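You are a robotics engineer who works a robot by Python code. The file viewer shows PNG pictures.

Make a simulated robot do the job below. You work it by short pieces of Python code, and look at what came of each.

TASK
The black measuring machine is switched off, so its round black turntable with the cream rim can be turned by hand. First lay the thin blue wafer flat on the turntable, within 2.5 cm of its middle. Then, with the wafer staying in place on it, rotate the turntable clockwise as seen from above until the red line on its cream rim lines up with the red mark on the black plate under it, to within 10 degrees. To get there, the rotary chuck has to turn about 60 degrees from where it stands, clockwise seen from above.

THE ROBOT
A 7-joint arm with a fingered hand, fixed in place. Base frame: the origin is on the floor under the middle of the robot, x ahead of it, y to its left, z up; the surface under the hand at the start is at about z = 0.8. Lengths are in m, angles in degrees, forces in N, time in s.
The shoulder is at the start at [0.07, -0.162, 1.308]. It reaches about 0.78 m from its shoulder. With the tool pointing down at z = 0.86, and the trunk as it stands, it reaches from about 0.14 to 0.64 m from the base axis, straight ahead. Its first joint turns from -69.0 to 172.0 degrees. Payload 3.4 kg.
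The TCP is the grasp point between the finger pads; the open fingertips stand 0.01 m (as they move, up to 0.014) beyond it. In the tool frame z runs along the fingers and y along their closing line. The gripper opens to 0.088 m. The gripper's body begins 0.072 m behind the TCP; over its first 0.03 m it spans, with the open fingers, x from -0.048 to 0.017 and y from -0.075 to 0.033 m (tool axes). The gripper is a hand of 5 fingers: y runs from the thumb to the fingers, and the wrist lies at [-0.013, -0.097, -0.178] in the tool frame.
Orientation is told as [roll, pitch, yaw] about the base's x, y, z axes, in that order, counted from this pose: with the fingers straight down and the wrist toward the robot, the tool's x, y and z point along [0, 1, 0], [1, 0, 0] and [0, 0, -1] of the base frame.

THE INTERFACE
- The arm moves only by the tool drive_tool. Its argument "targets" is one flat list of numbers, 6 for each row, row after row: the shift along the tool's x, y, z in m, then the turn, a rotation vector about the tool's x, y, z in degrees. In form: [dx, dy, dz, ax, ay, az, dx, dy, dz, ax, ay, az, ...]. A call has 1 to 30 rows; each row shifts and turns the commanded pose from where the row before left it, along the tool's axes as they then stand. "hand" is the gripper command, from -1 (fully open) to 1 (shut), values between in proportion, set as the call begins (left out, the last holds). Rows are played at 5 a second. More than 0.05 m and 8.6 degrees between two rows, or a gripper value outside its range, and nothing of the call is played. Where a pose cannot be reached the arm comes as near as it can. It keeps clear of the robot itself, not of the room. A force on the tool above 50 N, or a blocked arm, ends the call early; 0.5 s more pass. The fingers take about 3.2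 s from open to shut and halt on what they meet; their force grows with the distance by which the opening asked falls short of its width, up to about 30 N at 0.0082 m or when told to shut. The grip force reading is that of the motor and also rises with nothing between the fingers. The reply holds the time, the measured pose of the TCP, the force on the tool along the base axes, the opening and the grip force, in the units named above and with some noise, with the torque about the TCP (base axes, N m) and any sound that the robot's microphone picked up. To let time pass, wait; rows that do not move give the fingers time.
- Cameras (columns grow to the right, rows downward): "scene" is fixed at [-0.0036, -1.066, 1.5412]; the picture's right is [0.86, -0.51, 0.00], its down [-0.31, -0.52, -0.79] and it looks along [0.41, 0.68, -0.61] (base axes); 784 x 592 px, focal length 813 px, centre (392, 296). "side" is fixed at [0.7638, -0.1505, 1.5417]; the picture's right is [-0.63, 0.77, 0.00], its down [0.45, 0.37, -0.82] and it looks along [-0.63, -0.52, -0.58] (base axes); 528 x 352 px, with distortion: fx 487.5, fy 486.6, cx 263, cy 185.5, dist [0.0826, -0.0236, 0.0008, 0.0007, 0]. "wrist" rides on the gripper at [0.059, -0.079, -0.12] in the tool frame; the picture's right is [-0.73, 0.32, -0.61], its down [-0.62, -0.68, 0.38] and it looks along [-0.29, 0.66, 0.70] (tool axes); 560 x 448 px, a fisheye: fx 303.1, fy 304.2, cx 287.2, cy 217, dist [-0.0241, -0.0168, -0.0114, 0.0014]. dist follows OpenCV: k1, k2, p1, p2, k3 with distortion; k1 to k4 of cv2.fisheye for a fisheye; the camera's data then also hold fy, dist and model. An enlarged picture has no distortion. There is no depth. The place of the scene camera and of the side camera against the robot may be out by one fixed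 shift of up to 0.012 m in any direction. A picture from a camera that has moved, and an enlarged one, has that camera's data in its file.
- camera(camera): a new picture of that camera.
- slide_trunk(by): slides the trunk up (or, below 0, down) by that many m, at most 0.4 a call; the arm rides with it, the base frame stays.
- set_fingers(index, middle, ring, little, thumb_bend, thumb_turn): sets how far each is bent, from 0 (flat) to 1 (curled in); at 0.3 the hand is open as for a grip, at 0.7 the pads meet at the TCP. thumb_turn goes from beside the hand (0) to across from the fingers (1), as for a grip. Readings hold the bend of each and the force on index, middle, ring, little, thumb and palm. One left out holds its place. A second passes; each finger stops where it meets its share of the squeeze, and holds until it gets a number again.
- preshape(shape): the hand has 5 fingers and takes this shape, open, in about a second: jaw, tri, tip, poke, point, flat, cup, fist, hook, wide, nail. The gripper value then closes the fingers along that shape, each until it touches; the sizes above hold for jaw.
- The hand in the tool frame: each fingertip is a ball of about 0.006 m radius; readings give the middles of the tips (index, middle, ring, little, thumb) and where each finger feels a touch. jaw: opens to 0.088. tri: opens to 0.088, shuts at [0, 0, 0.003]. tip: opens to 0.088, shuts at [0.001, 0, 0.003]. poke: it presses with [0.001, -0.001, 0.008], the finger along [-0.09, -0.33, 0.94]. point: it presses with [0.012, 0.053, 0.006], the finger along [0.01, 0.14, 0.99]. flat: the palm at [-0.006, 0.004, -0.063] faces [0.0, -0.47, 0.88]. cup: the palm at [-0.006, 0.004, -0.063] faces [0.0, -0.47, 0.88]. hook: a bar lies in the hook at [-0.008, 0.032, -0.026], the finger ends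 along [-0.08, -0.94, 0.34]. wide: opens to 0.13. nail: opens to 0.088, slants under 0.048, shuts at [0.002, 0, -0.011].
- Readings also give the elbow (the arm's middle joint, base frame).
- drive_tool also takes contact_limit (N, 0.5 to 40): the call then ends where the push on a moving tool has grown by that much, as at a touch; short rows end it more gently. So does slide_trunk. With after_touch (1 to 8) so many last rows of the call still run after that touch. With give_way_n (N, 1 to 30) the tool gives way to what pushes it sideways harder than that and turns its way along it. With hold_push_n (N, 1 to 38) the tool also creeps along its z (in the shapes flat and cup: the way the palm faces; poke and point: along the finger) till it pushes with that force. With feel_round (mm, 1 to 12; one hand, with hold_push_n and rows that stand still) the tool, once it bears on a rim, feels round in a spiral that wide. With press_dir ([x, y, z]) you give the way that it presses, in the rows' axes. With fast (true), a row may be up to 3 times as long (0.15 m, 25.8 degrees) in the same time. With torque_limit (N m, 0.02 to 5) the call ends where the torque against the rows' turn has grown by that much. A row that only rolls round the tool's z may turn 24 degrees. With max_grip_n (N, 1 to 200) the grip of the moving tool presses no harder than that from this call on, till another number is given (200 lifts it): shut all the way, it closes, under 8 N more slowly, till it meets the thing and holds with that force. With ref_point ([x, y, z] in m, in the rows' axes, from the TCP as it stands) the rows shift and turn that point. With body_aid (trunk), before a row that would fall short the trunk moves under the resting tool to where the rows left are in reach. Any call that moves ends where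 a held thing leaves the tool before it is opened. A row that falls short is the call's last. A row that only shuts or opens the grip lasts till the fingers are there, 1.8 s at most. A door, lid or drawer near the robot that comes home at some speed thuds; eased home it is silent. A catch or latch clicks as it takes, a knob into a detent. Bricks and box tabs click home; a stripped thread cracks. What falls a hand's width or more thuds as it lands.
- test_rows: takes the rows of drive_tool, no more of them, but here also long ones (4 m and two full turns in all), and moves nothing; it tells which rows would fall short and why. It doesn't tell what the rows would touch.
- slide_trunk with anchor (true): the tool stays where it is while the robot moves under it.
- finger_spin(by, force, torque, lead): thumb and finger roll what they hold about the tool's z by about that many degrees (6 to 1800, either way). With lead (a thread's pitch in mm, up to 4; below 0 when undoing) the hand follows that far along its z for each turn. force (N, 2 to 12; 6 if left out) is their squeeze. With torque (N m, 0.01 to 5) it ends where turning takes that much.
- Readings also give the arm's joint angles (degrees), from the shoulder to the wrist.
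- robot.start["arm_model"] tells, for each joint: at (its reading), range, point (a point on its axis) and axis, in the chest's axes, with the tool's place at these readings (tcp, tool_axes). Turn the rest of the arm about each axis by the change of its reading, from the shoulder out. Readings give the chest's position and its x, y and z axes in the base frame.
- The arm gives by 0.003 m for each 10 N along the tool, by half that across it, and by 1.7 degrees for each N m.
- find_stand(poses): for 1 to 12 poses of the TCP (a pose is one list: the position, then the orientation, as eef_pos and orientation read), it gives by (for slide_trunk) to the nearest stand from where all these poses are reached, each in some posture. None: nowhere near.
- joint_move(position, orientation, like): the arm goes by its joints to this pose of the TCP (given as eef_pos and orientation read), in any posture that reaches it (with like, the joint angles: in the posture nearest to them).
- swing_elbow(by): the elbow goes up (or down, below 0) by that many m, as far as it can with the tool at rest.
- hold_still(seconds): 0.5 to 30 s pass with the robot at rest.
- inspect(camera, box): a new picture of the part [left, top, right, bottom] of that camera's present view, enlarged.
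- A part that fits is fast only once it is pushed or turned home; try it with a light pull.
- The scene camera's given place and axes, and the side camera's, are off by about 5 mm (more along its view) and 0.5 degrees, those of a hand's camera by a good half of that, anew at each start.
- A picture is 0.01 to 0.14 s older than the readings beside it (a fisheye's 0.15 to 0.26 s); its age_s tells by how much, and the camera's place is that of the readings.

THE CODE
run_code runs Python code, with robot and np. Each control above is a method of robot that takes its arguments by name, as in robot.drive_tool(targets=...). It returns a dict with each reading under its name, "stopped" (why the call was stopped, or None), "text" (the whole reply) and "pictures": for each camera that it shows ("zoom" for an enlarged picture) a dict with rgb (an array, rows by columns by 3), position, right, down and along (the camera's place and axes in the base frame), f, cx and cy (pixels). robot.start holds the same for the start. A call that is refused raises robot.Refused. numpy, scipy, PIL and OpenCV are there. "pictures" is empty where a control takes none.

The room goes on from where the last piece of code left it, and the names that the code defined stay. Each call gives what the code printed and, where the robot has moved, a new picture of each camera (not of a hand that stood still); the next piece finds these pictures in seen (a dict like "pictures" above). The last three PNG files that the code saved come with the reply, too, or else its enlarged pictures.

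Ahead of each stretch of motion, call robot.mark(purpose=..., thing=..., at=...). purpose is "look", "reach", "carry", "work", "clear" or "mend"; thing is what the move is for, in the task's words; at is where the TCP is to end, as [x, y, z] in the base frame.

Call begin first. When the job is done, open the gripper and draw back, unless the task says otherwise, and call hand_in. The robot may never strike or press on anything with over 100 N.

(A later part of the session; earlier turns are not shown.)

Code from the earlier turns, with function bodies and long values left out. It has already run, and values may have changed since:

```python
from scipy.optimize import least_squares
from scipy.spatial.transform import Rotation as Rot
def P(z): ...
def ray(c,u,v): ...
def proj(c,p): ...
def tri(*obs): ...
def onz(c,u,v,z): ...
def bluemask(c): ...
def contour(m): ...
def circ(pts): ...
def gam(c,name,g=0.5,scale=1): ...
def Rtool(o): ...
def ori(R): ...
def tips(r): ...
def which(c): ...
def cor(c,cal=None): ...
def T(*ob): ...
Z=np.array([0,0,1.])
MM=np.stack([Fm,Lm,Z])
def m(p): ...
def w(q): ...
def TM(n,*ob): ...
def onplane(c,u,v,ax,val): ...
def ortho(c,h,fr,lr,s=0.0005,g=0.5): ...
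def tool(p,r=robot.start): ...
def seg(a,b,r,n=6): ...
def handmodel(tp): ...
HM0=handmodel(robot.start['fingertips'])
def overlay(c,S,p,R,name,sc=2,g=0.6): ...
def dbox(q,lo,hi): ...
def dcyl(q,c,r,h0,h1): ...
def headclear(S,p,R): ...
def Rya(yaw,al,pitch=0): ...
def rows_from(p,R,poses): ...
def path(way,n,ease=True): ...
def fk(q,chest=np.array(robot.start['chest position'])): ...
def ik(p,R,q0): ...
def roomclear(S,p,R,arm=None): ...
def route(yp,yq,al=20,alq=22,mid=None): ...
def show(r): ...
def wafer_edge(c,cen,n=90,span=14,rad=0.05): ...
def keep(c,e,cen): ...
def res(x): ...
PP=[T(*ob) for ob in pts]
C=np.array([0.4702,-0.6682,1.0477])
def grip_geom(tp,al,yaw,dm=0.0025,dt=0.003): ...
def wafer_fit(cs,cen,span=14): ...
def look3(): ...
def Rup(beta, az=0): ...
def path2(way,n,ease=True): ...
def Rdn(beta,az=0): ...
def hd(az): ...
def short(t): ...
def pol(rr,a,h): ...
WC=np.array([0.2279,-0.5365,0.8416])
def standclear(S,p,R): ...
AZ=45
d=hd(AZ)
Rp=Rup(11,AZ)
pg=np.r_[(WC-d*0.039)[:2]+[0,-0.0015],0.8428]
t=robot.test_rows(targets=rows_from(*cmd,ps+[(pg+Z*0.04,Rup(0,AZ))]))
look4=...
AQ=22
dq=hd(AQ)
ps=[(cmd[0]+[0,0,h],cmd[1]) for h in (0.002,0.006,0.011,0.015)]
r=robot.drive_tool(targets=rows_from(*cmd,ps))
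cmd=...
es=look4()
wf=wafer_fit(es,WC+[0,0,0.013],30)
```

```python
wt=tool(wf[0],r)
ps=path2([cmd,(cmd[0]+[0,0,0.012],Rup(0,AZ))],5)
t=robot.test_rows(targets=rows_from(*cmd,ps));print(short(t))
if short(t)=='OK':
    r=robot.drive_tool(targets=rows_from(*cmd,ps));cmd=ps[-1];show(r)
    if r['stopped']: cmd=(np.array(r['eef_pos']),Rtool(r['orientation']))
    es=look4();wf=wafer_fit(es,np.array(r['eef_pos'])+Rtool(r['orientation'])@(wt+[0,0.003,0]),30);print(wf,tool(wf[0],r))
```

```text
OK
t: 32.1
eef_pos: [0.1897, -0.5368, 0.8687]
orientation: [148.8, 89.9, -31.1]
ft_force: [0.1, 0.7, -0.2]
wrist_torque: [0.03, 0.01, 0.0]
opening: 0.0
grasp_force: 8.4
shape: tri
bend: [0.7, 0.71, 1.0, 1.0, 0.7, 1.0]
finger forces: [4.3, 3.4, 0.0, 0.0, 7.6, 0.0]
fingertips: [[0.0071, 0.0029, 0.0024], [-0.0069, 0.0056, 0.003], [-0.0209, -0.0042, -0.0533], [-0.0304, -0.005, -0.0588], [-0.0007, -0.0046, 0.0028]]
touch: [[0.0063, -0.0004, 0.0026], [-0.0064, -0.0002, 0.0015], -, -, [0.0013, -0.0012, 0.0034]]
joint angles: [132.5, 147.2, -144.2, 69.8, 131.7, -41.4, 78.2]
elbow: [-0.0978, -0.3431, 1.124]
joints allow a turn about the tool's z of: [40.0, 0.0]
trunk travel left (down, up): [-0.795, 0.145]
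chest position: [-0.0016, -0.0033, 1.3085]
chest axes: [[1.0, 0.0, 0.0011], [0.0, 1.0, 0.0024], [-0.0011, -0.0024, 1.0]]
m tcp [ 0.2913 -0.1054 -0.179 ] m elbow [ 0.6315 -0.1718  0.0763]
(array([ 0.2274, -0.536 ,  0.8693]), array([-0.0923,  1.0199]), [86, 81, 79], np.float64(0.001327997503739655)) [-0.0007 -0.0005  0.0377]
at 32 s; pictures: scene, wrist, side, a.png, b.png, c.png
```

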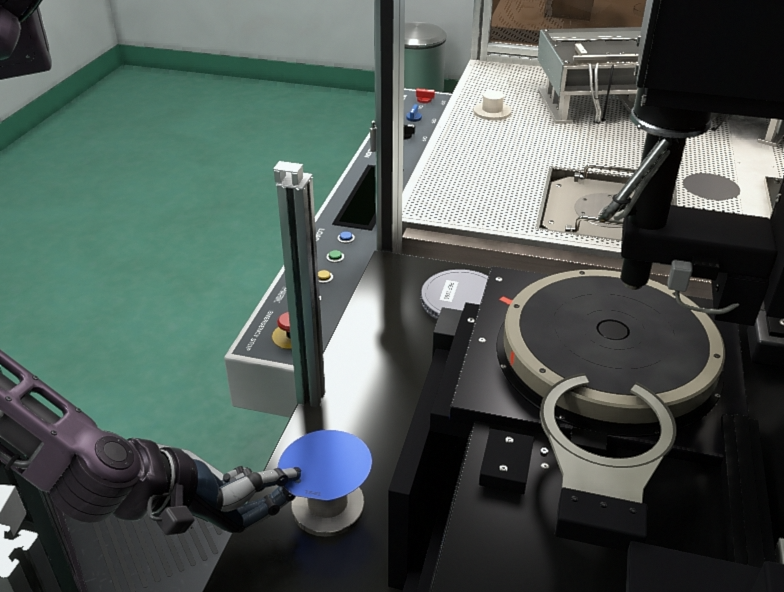

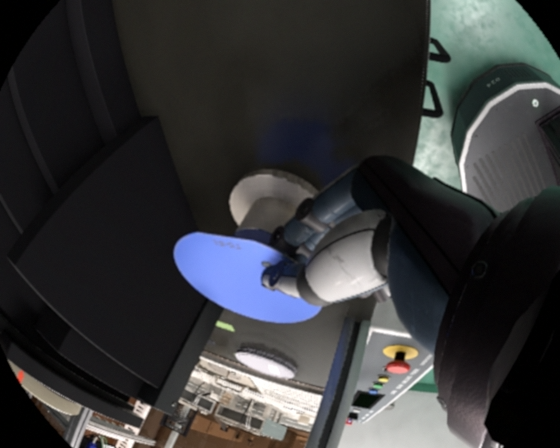

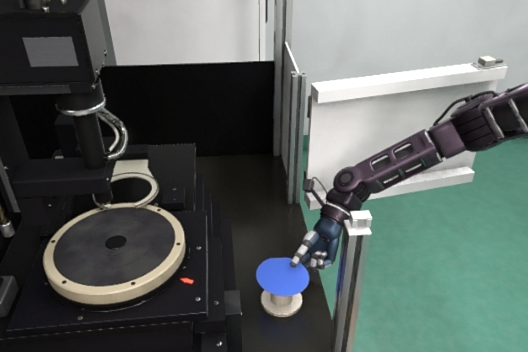

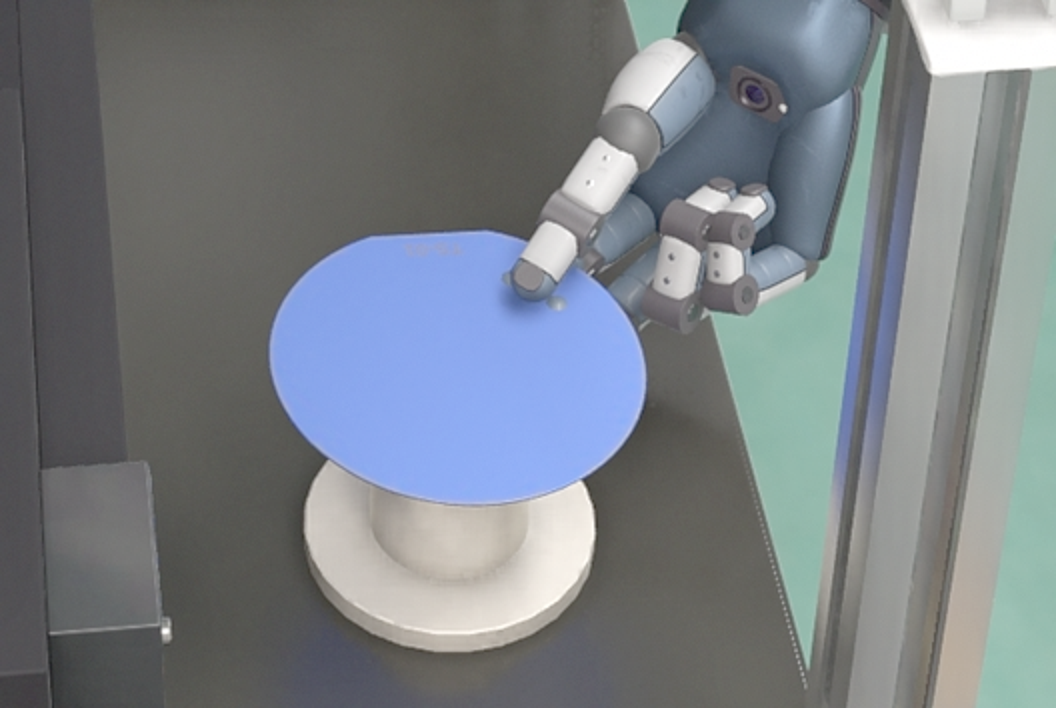

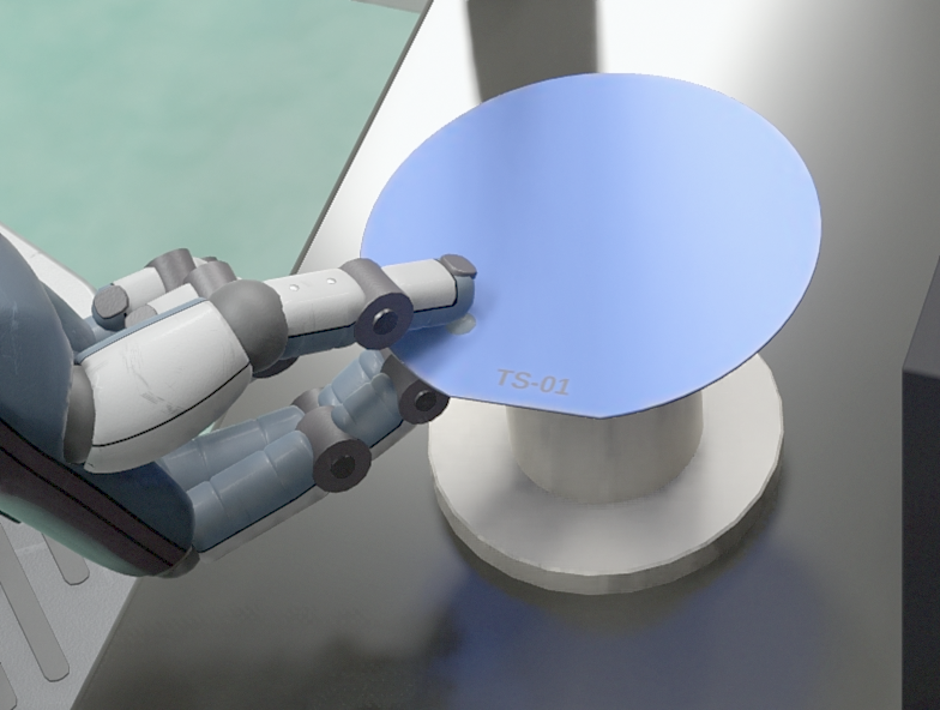

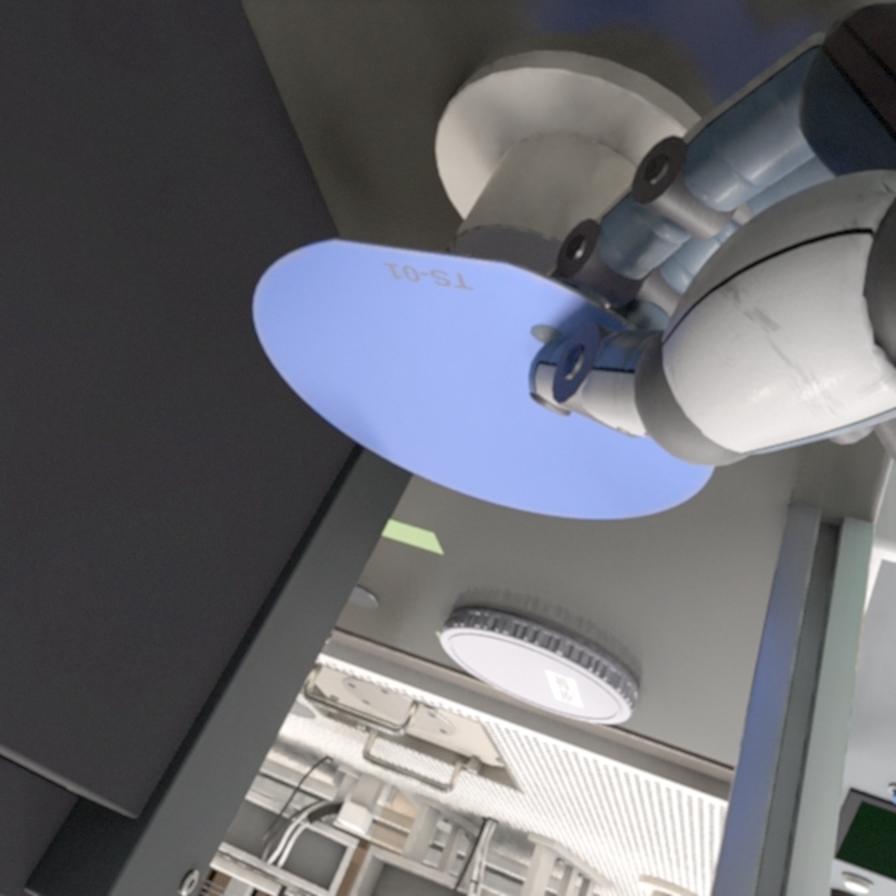

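```python
def handmodel2(tp):
    S=[]
    mcp=[(0.011,0.023,-0.068),(-0.007,0.025,-0.068),(-0.025,0.022,-0.069),(-0.0415,0.0164,-0.069)]
    pip=[(0.008,0.023+0.45*(tp[0][1]-0.004),-0.029),(-0.008,0.029+0.45*(tp[1][1]-0.004),-0.026),(-0.023,0.012,-0.028),(-0.036,0.01,-0.038)]
    for i in range(4): S+=seg(mcp[i],pip[i],0.008)+seg(pip[i],tp[i],0.006)
    S+=seg((0.005,-0.025,-0.08),(0.003,-0.024,-0.044),0.012)+seg((0.003,-0.024,-0.044),tp[4],0.0065)
    return np.r_[np.array(S),HM0[60:]]
HP=handmodel2(r['fingertips'])
WS=np.array([[0.05*np.cos(a),-0.001,0.038+0.05*np.sin(a),0.001] for a in np.linspace(0,6.28,24)])
HPW=np.r_[HP,WS]
way=[cmd,(w((0.288,-0.103,-0.05)),Rup(1,43)),(w((0.245,-0.086,0.02)),Rup(2,37)),(w((0.17,-0.062,0.03)),Rup(3,28)),(C-dq*0.114+Z*0.024,Rup(6,AQ))]
ps=path2(way,26)
print([round(min({**headclear(HPW,*x),**roomclear(HPW,*x)}.values()),3) for x in ps])
rest=[(C-dq*0.111,Rup(17,AQ)),(C-dq*0.135,Rup(40,AQ)),(C-dq*0.055+Z*0.01,Rup(45,AQ))]
t=robot.test_rows(targets=rows_from(*cmd,ps+rest));print(short(t))
if short(t)=='OK':
    r=robot.drive_tool(targets=rows_from(*cmd,ps));cmd=ps[-1];show(r)
    if r['stopped']: cmd=(np.array(r['eef_pos']),Rtool(r['orientation']))
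    def look5():
        g1=P(robot.inspect(camera='side',box=[70,170,250,300]));g2=P(robot.inspect(camera='scene',box=[430,250,690,445]));g3=P(robot.inspect(camera='wrist',box=[110,150,370,400]))
        gam(g1,'a.png',0.6,2);gam(g2,'b.png',0.55,1.4);gam(g3,'c.png',0.6,1.6);return g1,g2,g3
    es=look5();wf=wafer_fit(es[:2],np.array(r['eef_pos'])+Rtool(r['orientation'])@[0,-0.002,0.038],24);print(wf,tool(wf[0],r),m(wf[0]))
```

```text
[0.038, 0.038, 0.038, 0.038, 0.038, 0.037, 0.037, 0.039, 0.046, 0.056, 0.062, 0.067, 0.063, 0.06, 0.057, 0.054, 0.053, 0.054, 0.051, 0.04, 0.029, 0.021, 0.016, 0.012, 0.01, 0.009]
OK
t: 37.8
eef_pos: [0.3667, -0.6233, 1.0725]
orientation: [0.0, 84.2, 157.1]
ft_force: [-0.1, 0.6, -0.8]
wrist_torque: [-0.01, -0.01, -0.02]
opening: 0.0
grasp_force: 8.5
shape: tri
bend: [0.7, 0.71, 1.0, 1.0, 0.7, 1.0]
finger forces: [4.6, 3.4, 0.0, 0.0, 7.8, 0.0]
fingertips: [[0.0082, 0.0036, 0.0028], [-0.0088, 0.0046, 0.003], [-0.0209, -0.0024, -0.0555], [-0.0304, -0.005, -0.0588], [0.0004, -0.0049, 0.0014]]
touch: [[0.008, -0.001, 0.0034], [-0.0087, 0.0007, 0.0033], -, -, [0.0013, -0.0005, 0.0026]]
joint angles: [22.3, 107.9, -71.9, 95.8, 149.2, 6.8, 143.3]
elbow: [0.0502, -0.4642, 1.3721]
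joints allow a turn about the tool's z of: [0.0, -30.0]
trunk travel left (down, up): [-0.795, 0.145]
chest position: [0.0006, -0.0041, 1.3085]
chest axes: [[1.0, 0.0, -0.0001], [0.0, 1.0, 0.0028], [0.0001, -0.0028, 1.0]]
m tcp [ 0.1049 -0.0414  0.0248] m elbow [ 0.4412 -0.1527  0.3244]
(array([ 0.4013, -0.6371,  1.0716]), array([4.9169, 2.4078]), [77, 80], np.float64(0.00016826205972672592)) [-0.0007 -0.0028  0.0372] [ 0.0707 -0.0268  0.0239]
at 38 s; pictures: scene, wrist, side, a.png, b.png, c.png
```

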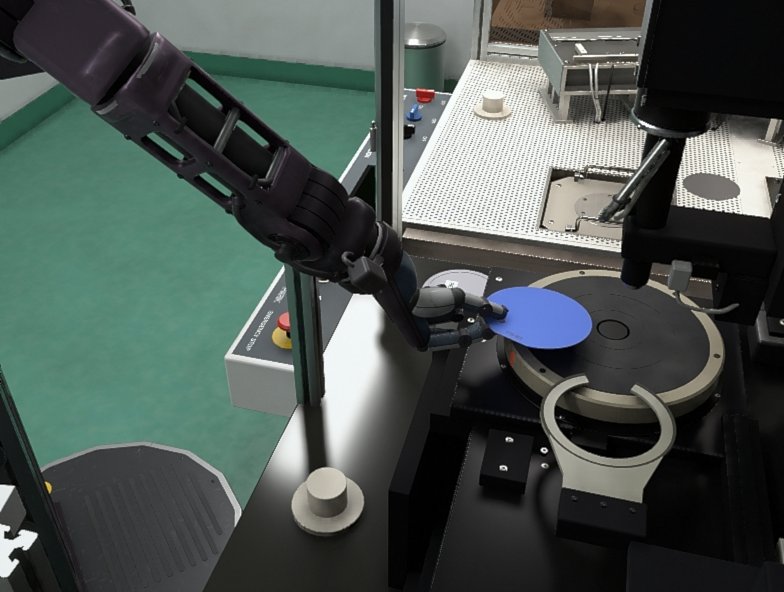

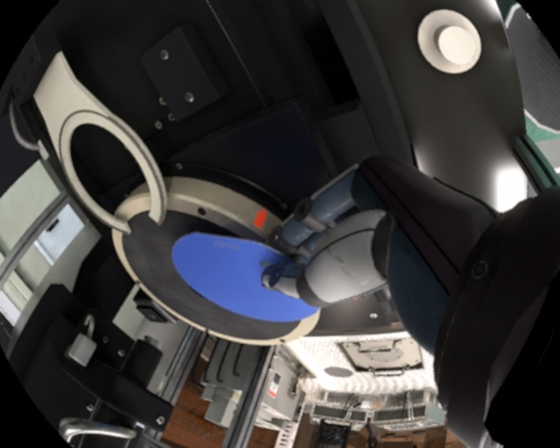

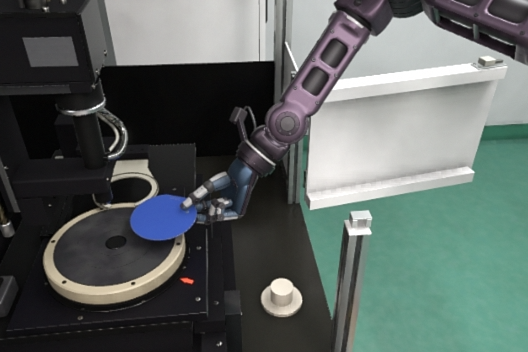

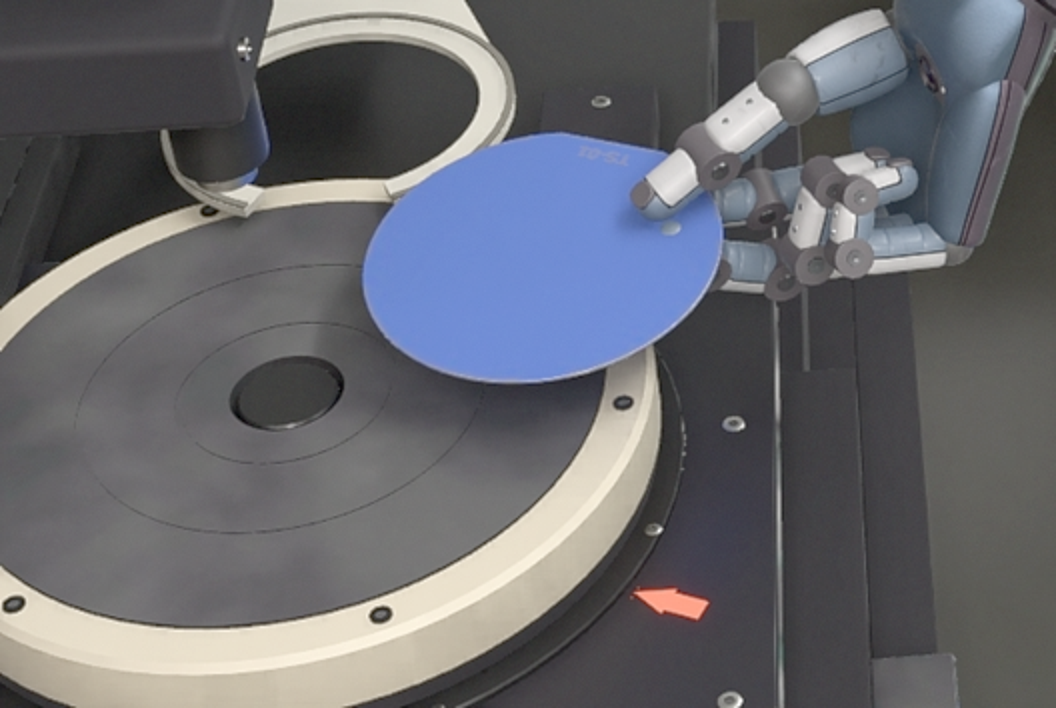

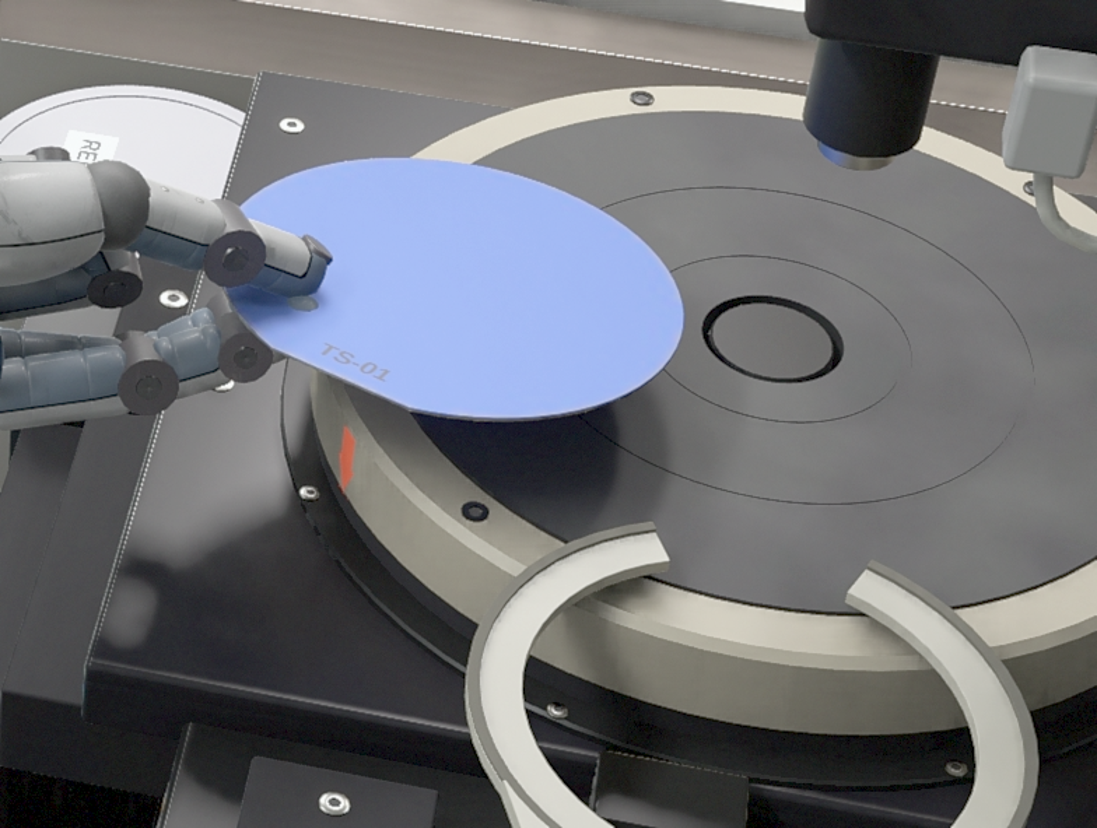

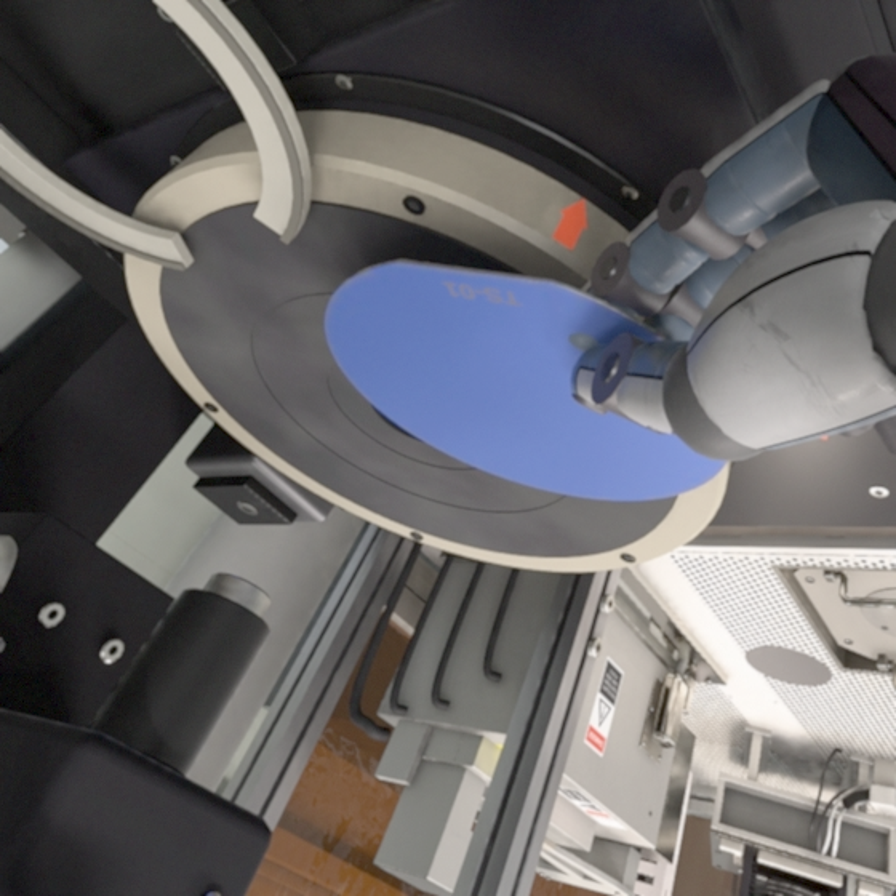

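```python
g1,g2,g3=es
SC=np.array([p[0] for p in PP[2:7]]);print([(round(np.degrees(np.arctan2(m(s)[1],m(s)[0])),1),round(m(s)[2],4)) for s in SC])
obs=[(SC[2],414,204),(SC[0],628,557),(SC[4],416,537),(SC[3],210,407),(PP[10][0],879,492)]
s=least_squares(lambda x:np.concatenate([proj(cor(g3),p+x)[0]*1.6-[u,v] for p,u,v in obs]),np.zeros(3),x_scale=0.001);print(s.x,MM@s.x,s.fun)
for n,ob in [('th ip',[(g2,236/1.4,258/1.4),(g3,611/1.6,369/1.6)]),('idx pip side',[(g2,150/1.4,386/1.4),(g3,683/1.6,199/1.6)]),('idx dip side',[(g2,245/1.4,356/1.4),(g3,612/1.6,269/1.6)]),('th nail',[(g2,318/1.4,249/1.4),(g1,641/2,194/2)]),('red line',[(g2,347/1.4,492/1.4),(g3,586/1.6,196/1.6)])]:
    p,e=T(*ob);print(n,tool(p,r),m(p),e)
q=m(tips(r));print(q,np.hypot(q[:,0],q[:,1]))
for u,v in [(830,655),(830,668),(830,614)]:
    q=onplane(g2,u/1.4,v/1.4,2,0);print(np.hypot(q[0],q[1]))
o,dd=ray(cor(g1),782/2,283/2);Rr=Rtool(r['orientation']);o=tool(o,r);dd=dd@Rr;print('mid pip',o+dd*(-0.017-o[0])/dd[0])
o,dd=ray(cor(g1),813/2,263/2);o=tool(o,r);dd=dd@Rr;print('ring pip',o+dd*(-0.031-o[0])/dd[0])
```

```text
[(np.float64(67.8), np.float64(0.0009)), (np.float64(8.1), np.float64(0.0008)), (np.float64(-51.6), np.float64(0.0004)), (np.float64(-172.6), np.float64(0.0004)), (np.float64(127.3), np.float64(0.0008))]
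[-0.     -0.0009 -0.003 ] [-0.0006 -0.0007 -0.003 ] [-1.8327 -0.02   -1.2571  0.4377  2.0676 -0.3019  1.1267  0.7043  1.0362 -0.7821]
th ip [ 0.0062 -0.0121 -0.0142] [ 0.1146 -0.052   0.0383] [0.0015, 0.0015]
idx pip side [ 0.0146  0.0155 -0.0304] [ 0.1289 -0.0669  0.0125] [0.0014, 0.0014]
idx dip side [ 0.0128  0.0088 -0.0102] [ 0.1103 -0.0574  0.017 ] [0.0014, 0.0014]
th nail [-0.0022 -0.0099  0.0068] [ 0.0985 -0.0365  0.0339] [0.0002, 0.0002]
red line [0.0158 0.0448 0.0186] [ 0.086  -0.0509 -0.0216] [0.0015, 0.0015]
[[ 0.0996 -0.0481  0.0209]
 [ 0.1059 -0.0323  0.0199]
 [ 0.1637 -0.0428  0.0328]
 [ 0.1701 -0.0351  0.0357]
 [ 0.103  -0.0411  0.0295]] [0.1106 0.1107 0.1692 0.1737 0.1109]
0.09766276047790333
0.10135747363129419
0.0858182923902479
mid pip [-0.017   0.0281 -0.0236]
ring pip [-0.031   0.0129 -0.0299]
at 38 s; pictures: none, as the robot has not moved
```

```python
Rq=Rup(14,AQ)@Rot.from_euler('z',2,degrees=True).as_matrix()
pq=C-dq*0.1138+Z*(-0.0018)
ps=path2([cmd,(pq+Z*0.009,Rup(8,AQ)@Rot.from_euler('z',2,degrees=True).as_matrix()),(pq,Rq)],8)
t=robot.test_rows(targets=rows_from(*cmd,ps+rest[1:]));print(short(t))
if short(t)=='OK':
    r=robot.drive_tool(targets=rows_from(*cmd,ps),contact_limit=3.5);cmd=ps[-1];show(r)
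    if r['stopped']: cmd=(np.array(r['eef_pos']),Rtool(r['orientation']))
    es=look5();wf=wafer_fit(es[:2],C-dq*0.076+Z*0.002,24);print(wf,tool(wf[0],r),m(wf[0]))
```

```text
OK
t: 40.2
eef_pos: [0.3666, -0.6216, 1.0476]
orientation: [-9.0, 76.5, 147.8]
ft_force: [-0.4, -0.6, 2.2]
wrist_torque: [0.0, -0.02, 0.0]
opening: 0.0
grasp_force: 8.1
shape: tri
bend: [0.7, 0.7, 1.0, 1.0, 0.7, 1.0]
finger forces: [4.6, 2.7, 0.0, 0.1, 9.6, 0.0]
fingertips: [[0.0082, 0.0036, 0.0028], [-0.0071, 0.0055, 0.0028], [-0.0209, -0.0024, -0.0555], [-0.0304, -0.005, -0.0588], [0.0012, -0.0047, 0.0026]]
touch: [[0.0085, 0.0001, 0.0023], [-0.0065, 0.0015, 0.0021], -, -, [0.0015, -0.0014, 0.0034]]
joint angles: [6.8, 107.1, -59.8, 91.3, 153.6, -0.3, 144.7]
elbow: [0.0745, -0.4646, 1.3785]
joints allow a turn about the tool's z of: [0.0, -40.0]
trunk travel left (down, up): [-0.795, 0.145]
chest position: [-0.0009, -0.0039, 1.3093]
chest axes: [[1.0, 0.0, 0.0005], [0.0, 1.0, 0.0024], [-0.0005, -0.0024, 1.0]]
stopped in row 8: the force on the tool changed by as much as was asked; the commanded pose now lies on the row's line, as far along as the tool got
m tcp [ 0.1062 -0.0403 -0.0001] m elbow [ 0.4238 -0.1358  0.3308]
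(array([ 0.4007, -0.6372,  1.0515]), array([-4.011 ,  1.4284]), [77, 77], np.float64(0.00016192550083344442)) [ 0.0006 -0.0125  0.0356] [ 0.0711 -0.0272  0.0038]
at 40 s; pictures: scene, wrist, side, a.png, b.png, c.png
```

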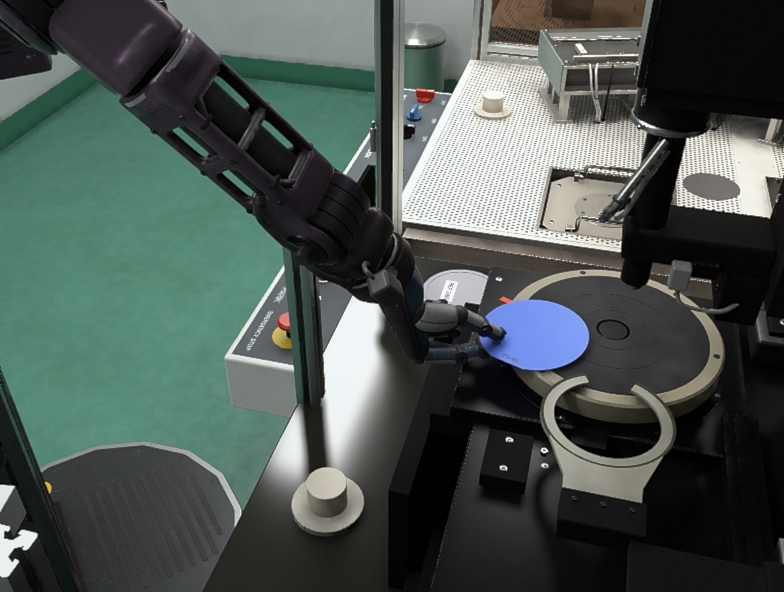

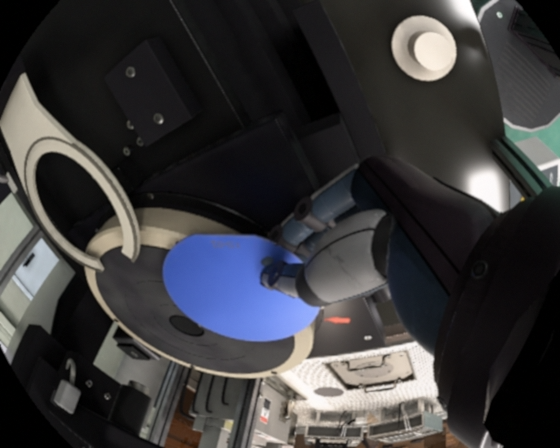

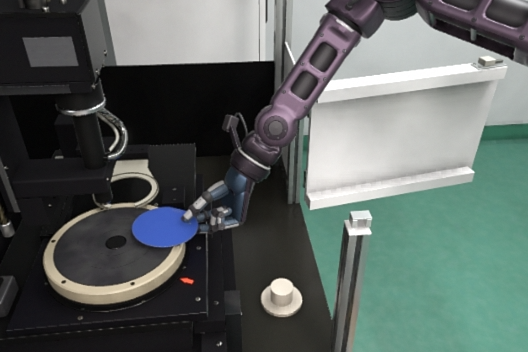

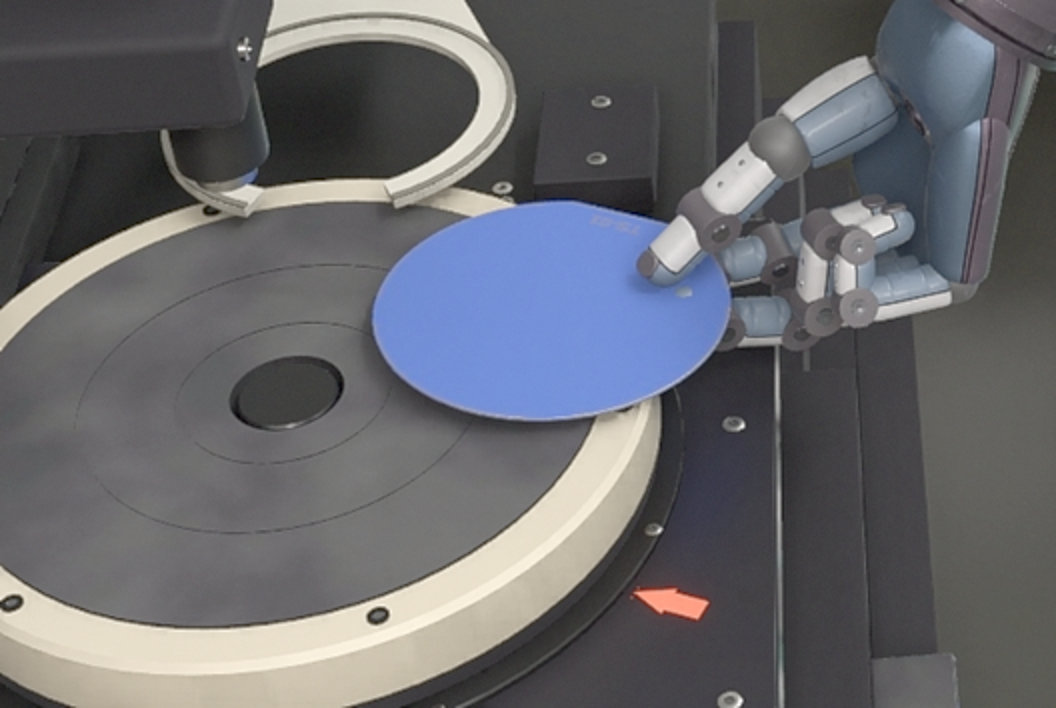

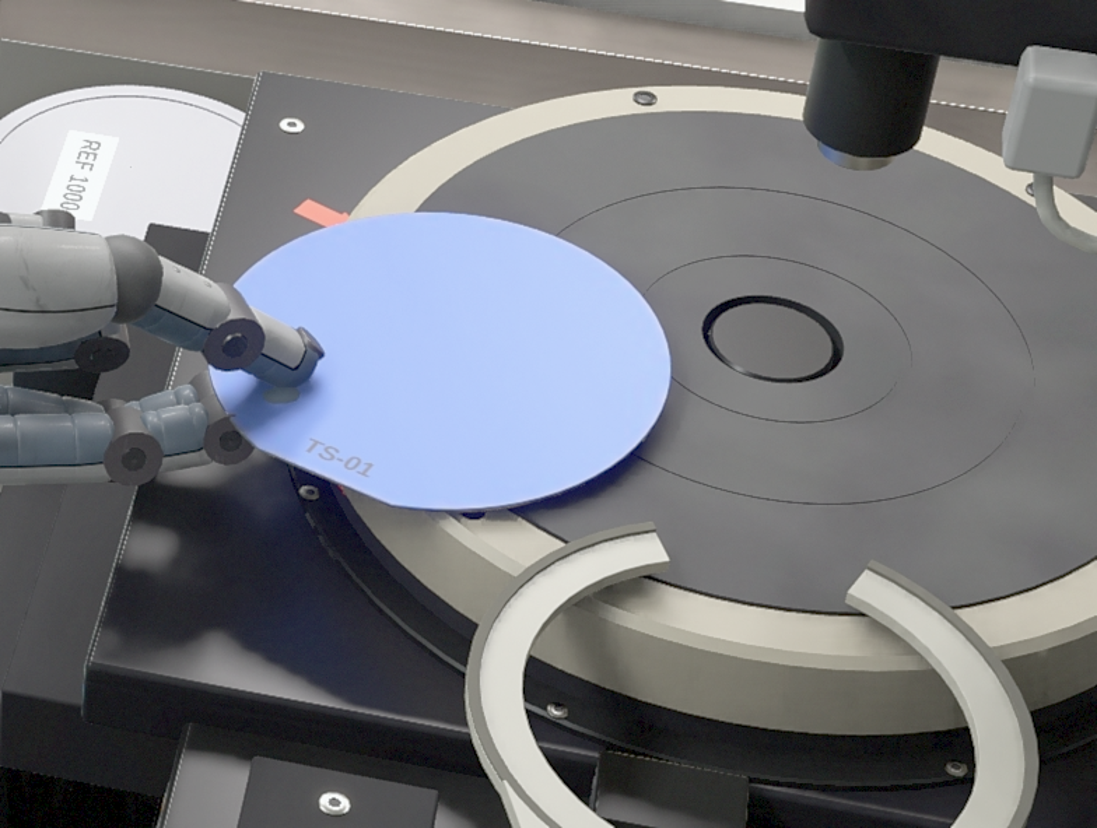

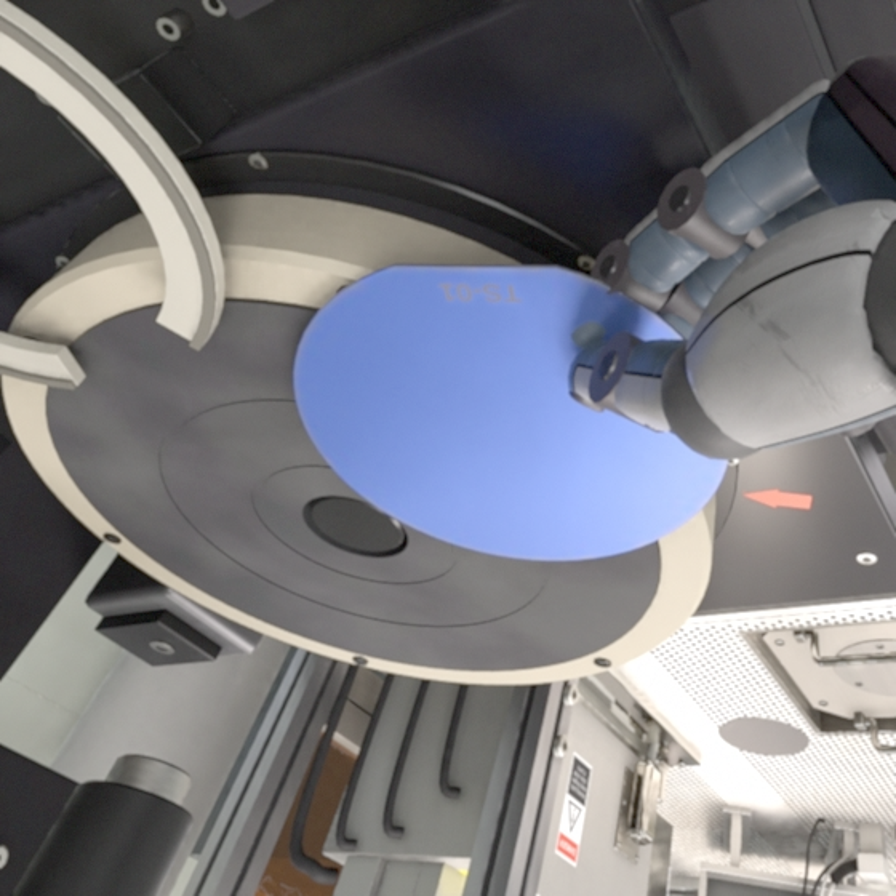

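```python
robot.mark(purpose='clear',thing='thin blue wafer',at=[float(a) for a in cmd[0]-dq*0.026])
ps=[(cmd[0]+Z*0.0005,cmd[1])]*4
r=robot.drive_tool(targets=rows_from(*cmd,ps),hand=0.8);cmd=ps[-1];show(r)
es=look5();wf=wafer_fit(es[:2],C-dq*0.076+Z*0.002,24);print(wf,tool(wf[0],r),m(wf[0]))
```

```text
t: 42.0
eef_pos: [0.3673, -0.6221, 1.048]
orientation: [-9.4, 76.8, 147.6]
ft_force: [-0.4, -0.5, 0.4]
mean force: [0.08, -0.2, 0.09]
wrist_torque: [0.0, 0.0, -0.01]
opening: 0.0071
grasp_force: 0.0
shape: tri
bend: [0.65, 0.67, 1.0, 1.0, 0.67, 1.0]
finger forces: [0.0, 0.1, 0.1, 0.1, 0.1, 0.1]
fingertips: [[0.0097, 0.0097, 0.0036], [-0.007, 0.0089, 0.0026], [-0.0212, -0.003, -0.0532], [-0.0307, -0.0057, -0.058], [0.0013, -0.011, 0.0024]]
joint angles: [8.6, 106.9, -61.3, 91.4, 153.3, 0.1, 144.4]
elbow: [0.0744, -0.4641, 1.3766]
joints allow a turn about the tool's z of: [0.0, -40.0]
trunk travel left (down, up): [-0.795, 0.145]
chest position: [-0.0005, -0.0043, 1.3092]
chest axes: [[1.0, 0.0, 0.0002], [0.0, 1.0, 0.0028], [-0.0002, -0.0028, 1.0]]
m tcp [ 0.1054 -0.0402  0.0003] m elbow [ 0.4242 -0.1356  0.3289]
(array([ 0.4012, -0.6374,  1.0499]), array([-0.1546, -0.2162]), [79, 80], np.float64(0.00016777925330386384)) [ 0.0006 -0.0102  0.0358] [ 0.0706 -0.027   0.0022]
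at 42 s; pictures: scene, wrist, side, a.png, b.png, c.png
```

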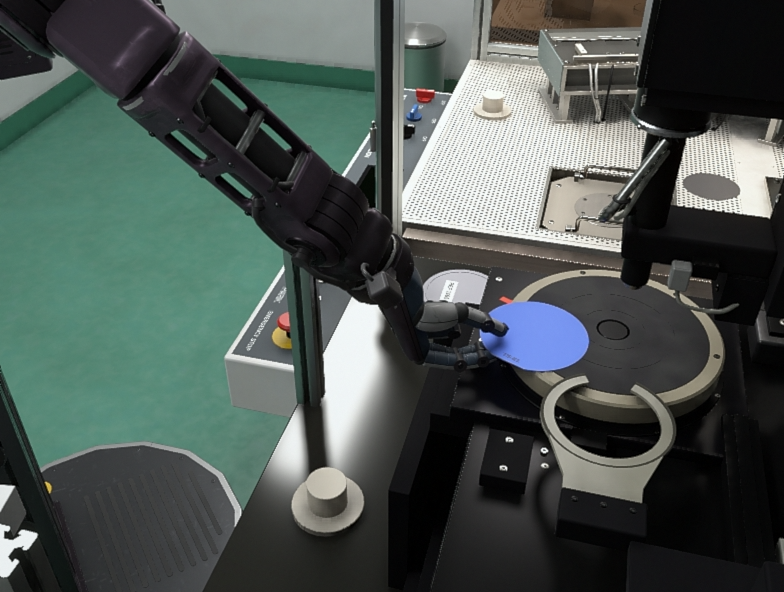

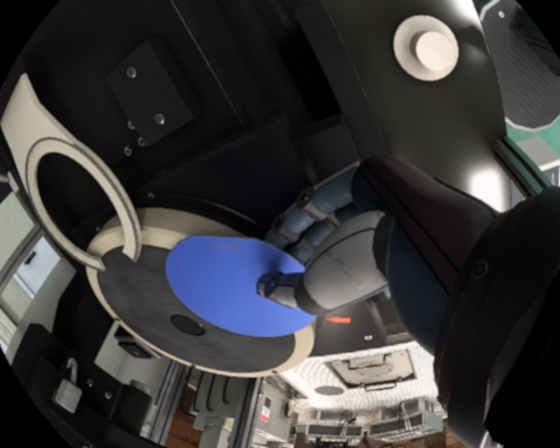

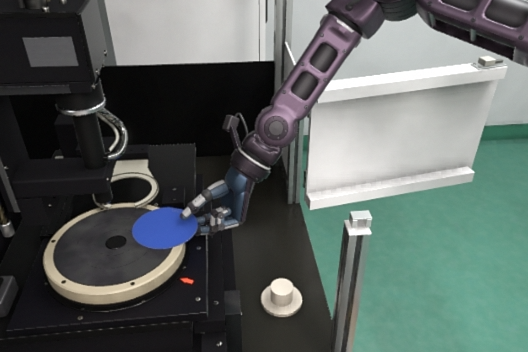

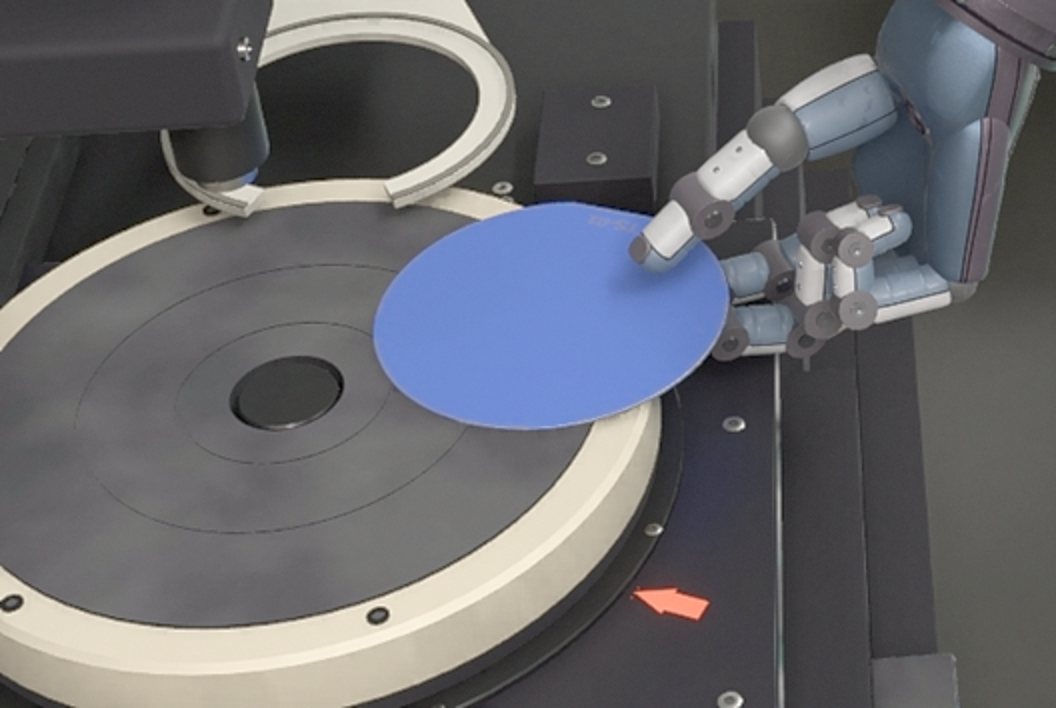

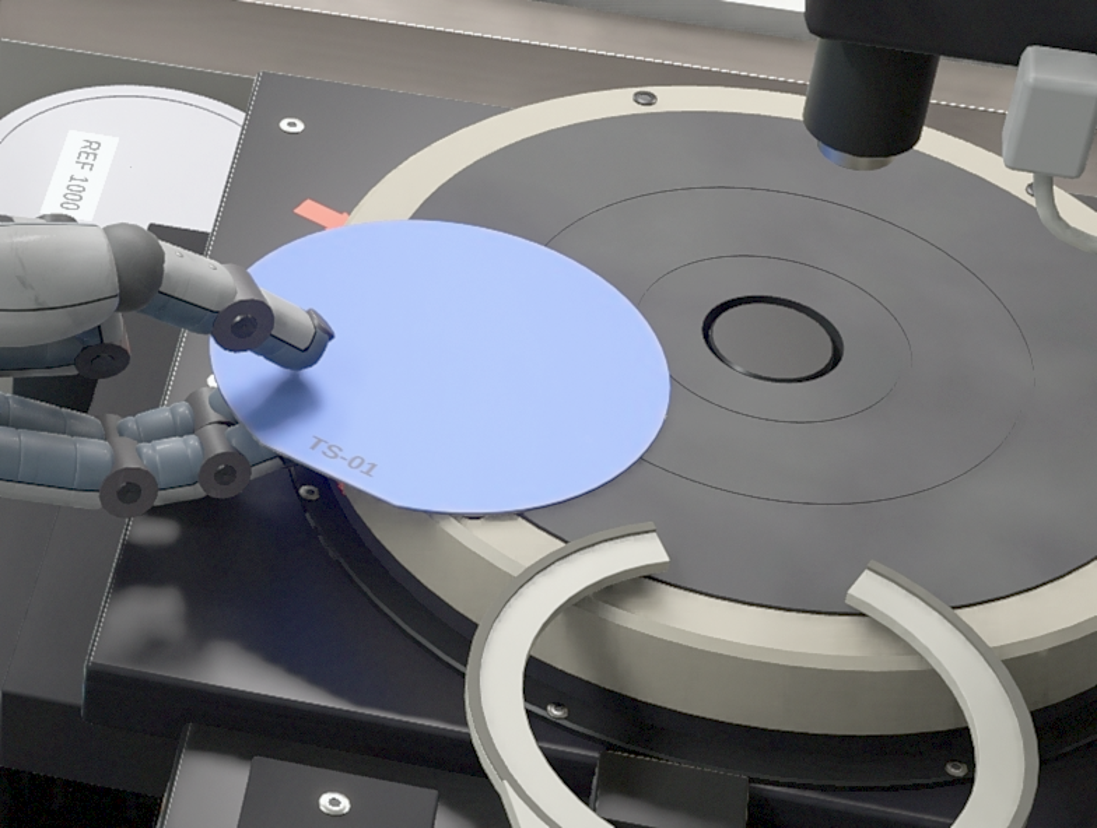

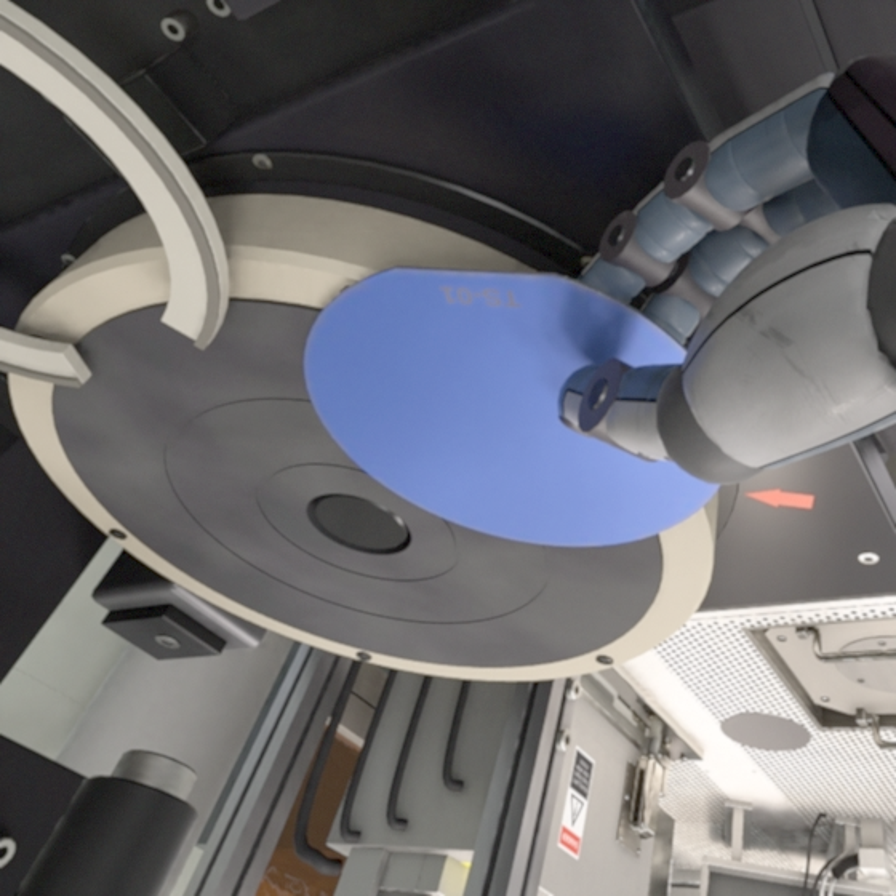

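```python
AQ=21;dq=hd(AQ)
tpp=np.array([[0.007,0.018,0.0045],[-0.0075,0.018,0.004],[-0.021,-0.003,-0.053],[-0.031,-0.006,-0.058],[0,-0.018,0.003]])
HP=handmodel2(tpp);fm=tpp[:2].mean(0)
for be in (35,40,45,50):
    R=Rup(be,AQ);print(be,{k:round(v,3) for k,v in headclear(HP,C-dq*0.053+Z*0.007-R@fm,R).items()},np.sort((HP[:24,:3]-fm)@R[2]-HP[:24,3])[:5])
BE=42;Rs_=Rup(BE,AQ)
def ft(rr,h,R=None,a=None):
    R=Rs_ if R is None else R;a=-AQ if a is None else a
    return (pol(rr,a,h)-R@fm,R)
way=[cmd,(cmd[0]-dq*0.026,Rup(16,AQ)),ft(0.139,0.003)]
ps=path2(way,9)
t=robot.test_rows(targets=rows_from(*cmd,ps+[ft(0.053,0.006),ft(0.09,0.006,Rup(BE,30),-42),ft(0.09,0.006,Rup(BE,25),-12),ft(0.09,0.006,Rup(BE,20),18)]));print(short(t))
for p,R in ps:
    q=m(p+R@np.array(r['fingertips'][0]));print(round(np.hypot(q[0],q[1]),4),round(q[2],4))
```

```text
35 {'lens': np.float64(0.034), 'bracket': np.float64(0.049), 'tube': np.float64(0.068), 'head': np.float64(0.072), 'cable': np.float64(0.039)} [-0.0061 -0.0059 -0.0052 -0.0048 -0.0046]
40 {'lens': np.float64(0.033), 'bracket': np.float64(0.044), 'tube': np.float64(0.053), 'head': np.float64(0.058), 'cable': np.float64(0.026)} [-0.0062 -0.0058 -0.0046 -0.0036 -0.0034]
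45 {'lens': np.float64(0.032), 'bracket': np.float64(0.039), 'tube': np.float64(0.037), 'head': np.float64(0.041), 'cable': np.float64(0.013)} [-0.0062 -0.0058 -0.004  -0.003  -0.0022]
50 {'lens': np.float64(0.03), 'bracket': np.float64(0.035), 'tube': np.float64(0.019), 'head': np.float64(0.024), 'cable': np.float64(-0.0)} [-0.0062 -0.0058 -0.0034 -0.0025 -0.0011]
OK
0.1206 -0.0102
0.1309 -0.0101
0.1385 -0.01
0.1394 -0.0094
0.1398 -0.0071
0.1395 -0.0032
0.1383 0.0015
0.1364 0.006
0.1343 0.0096
at 42 s; pictures: scene, wrist, side
```

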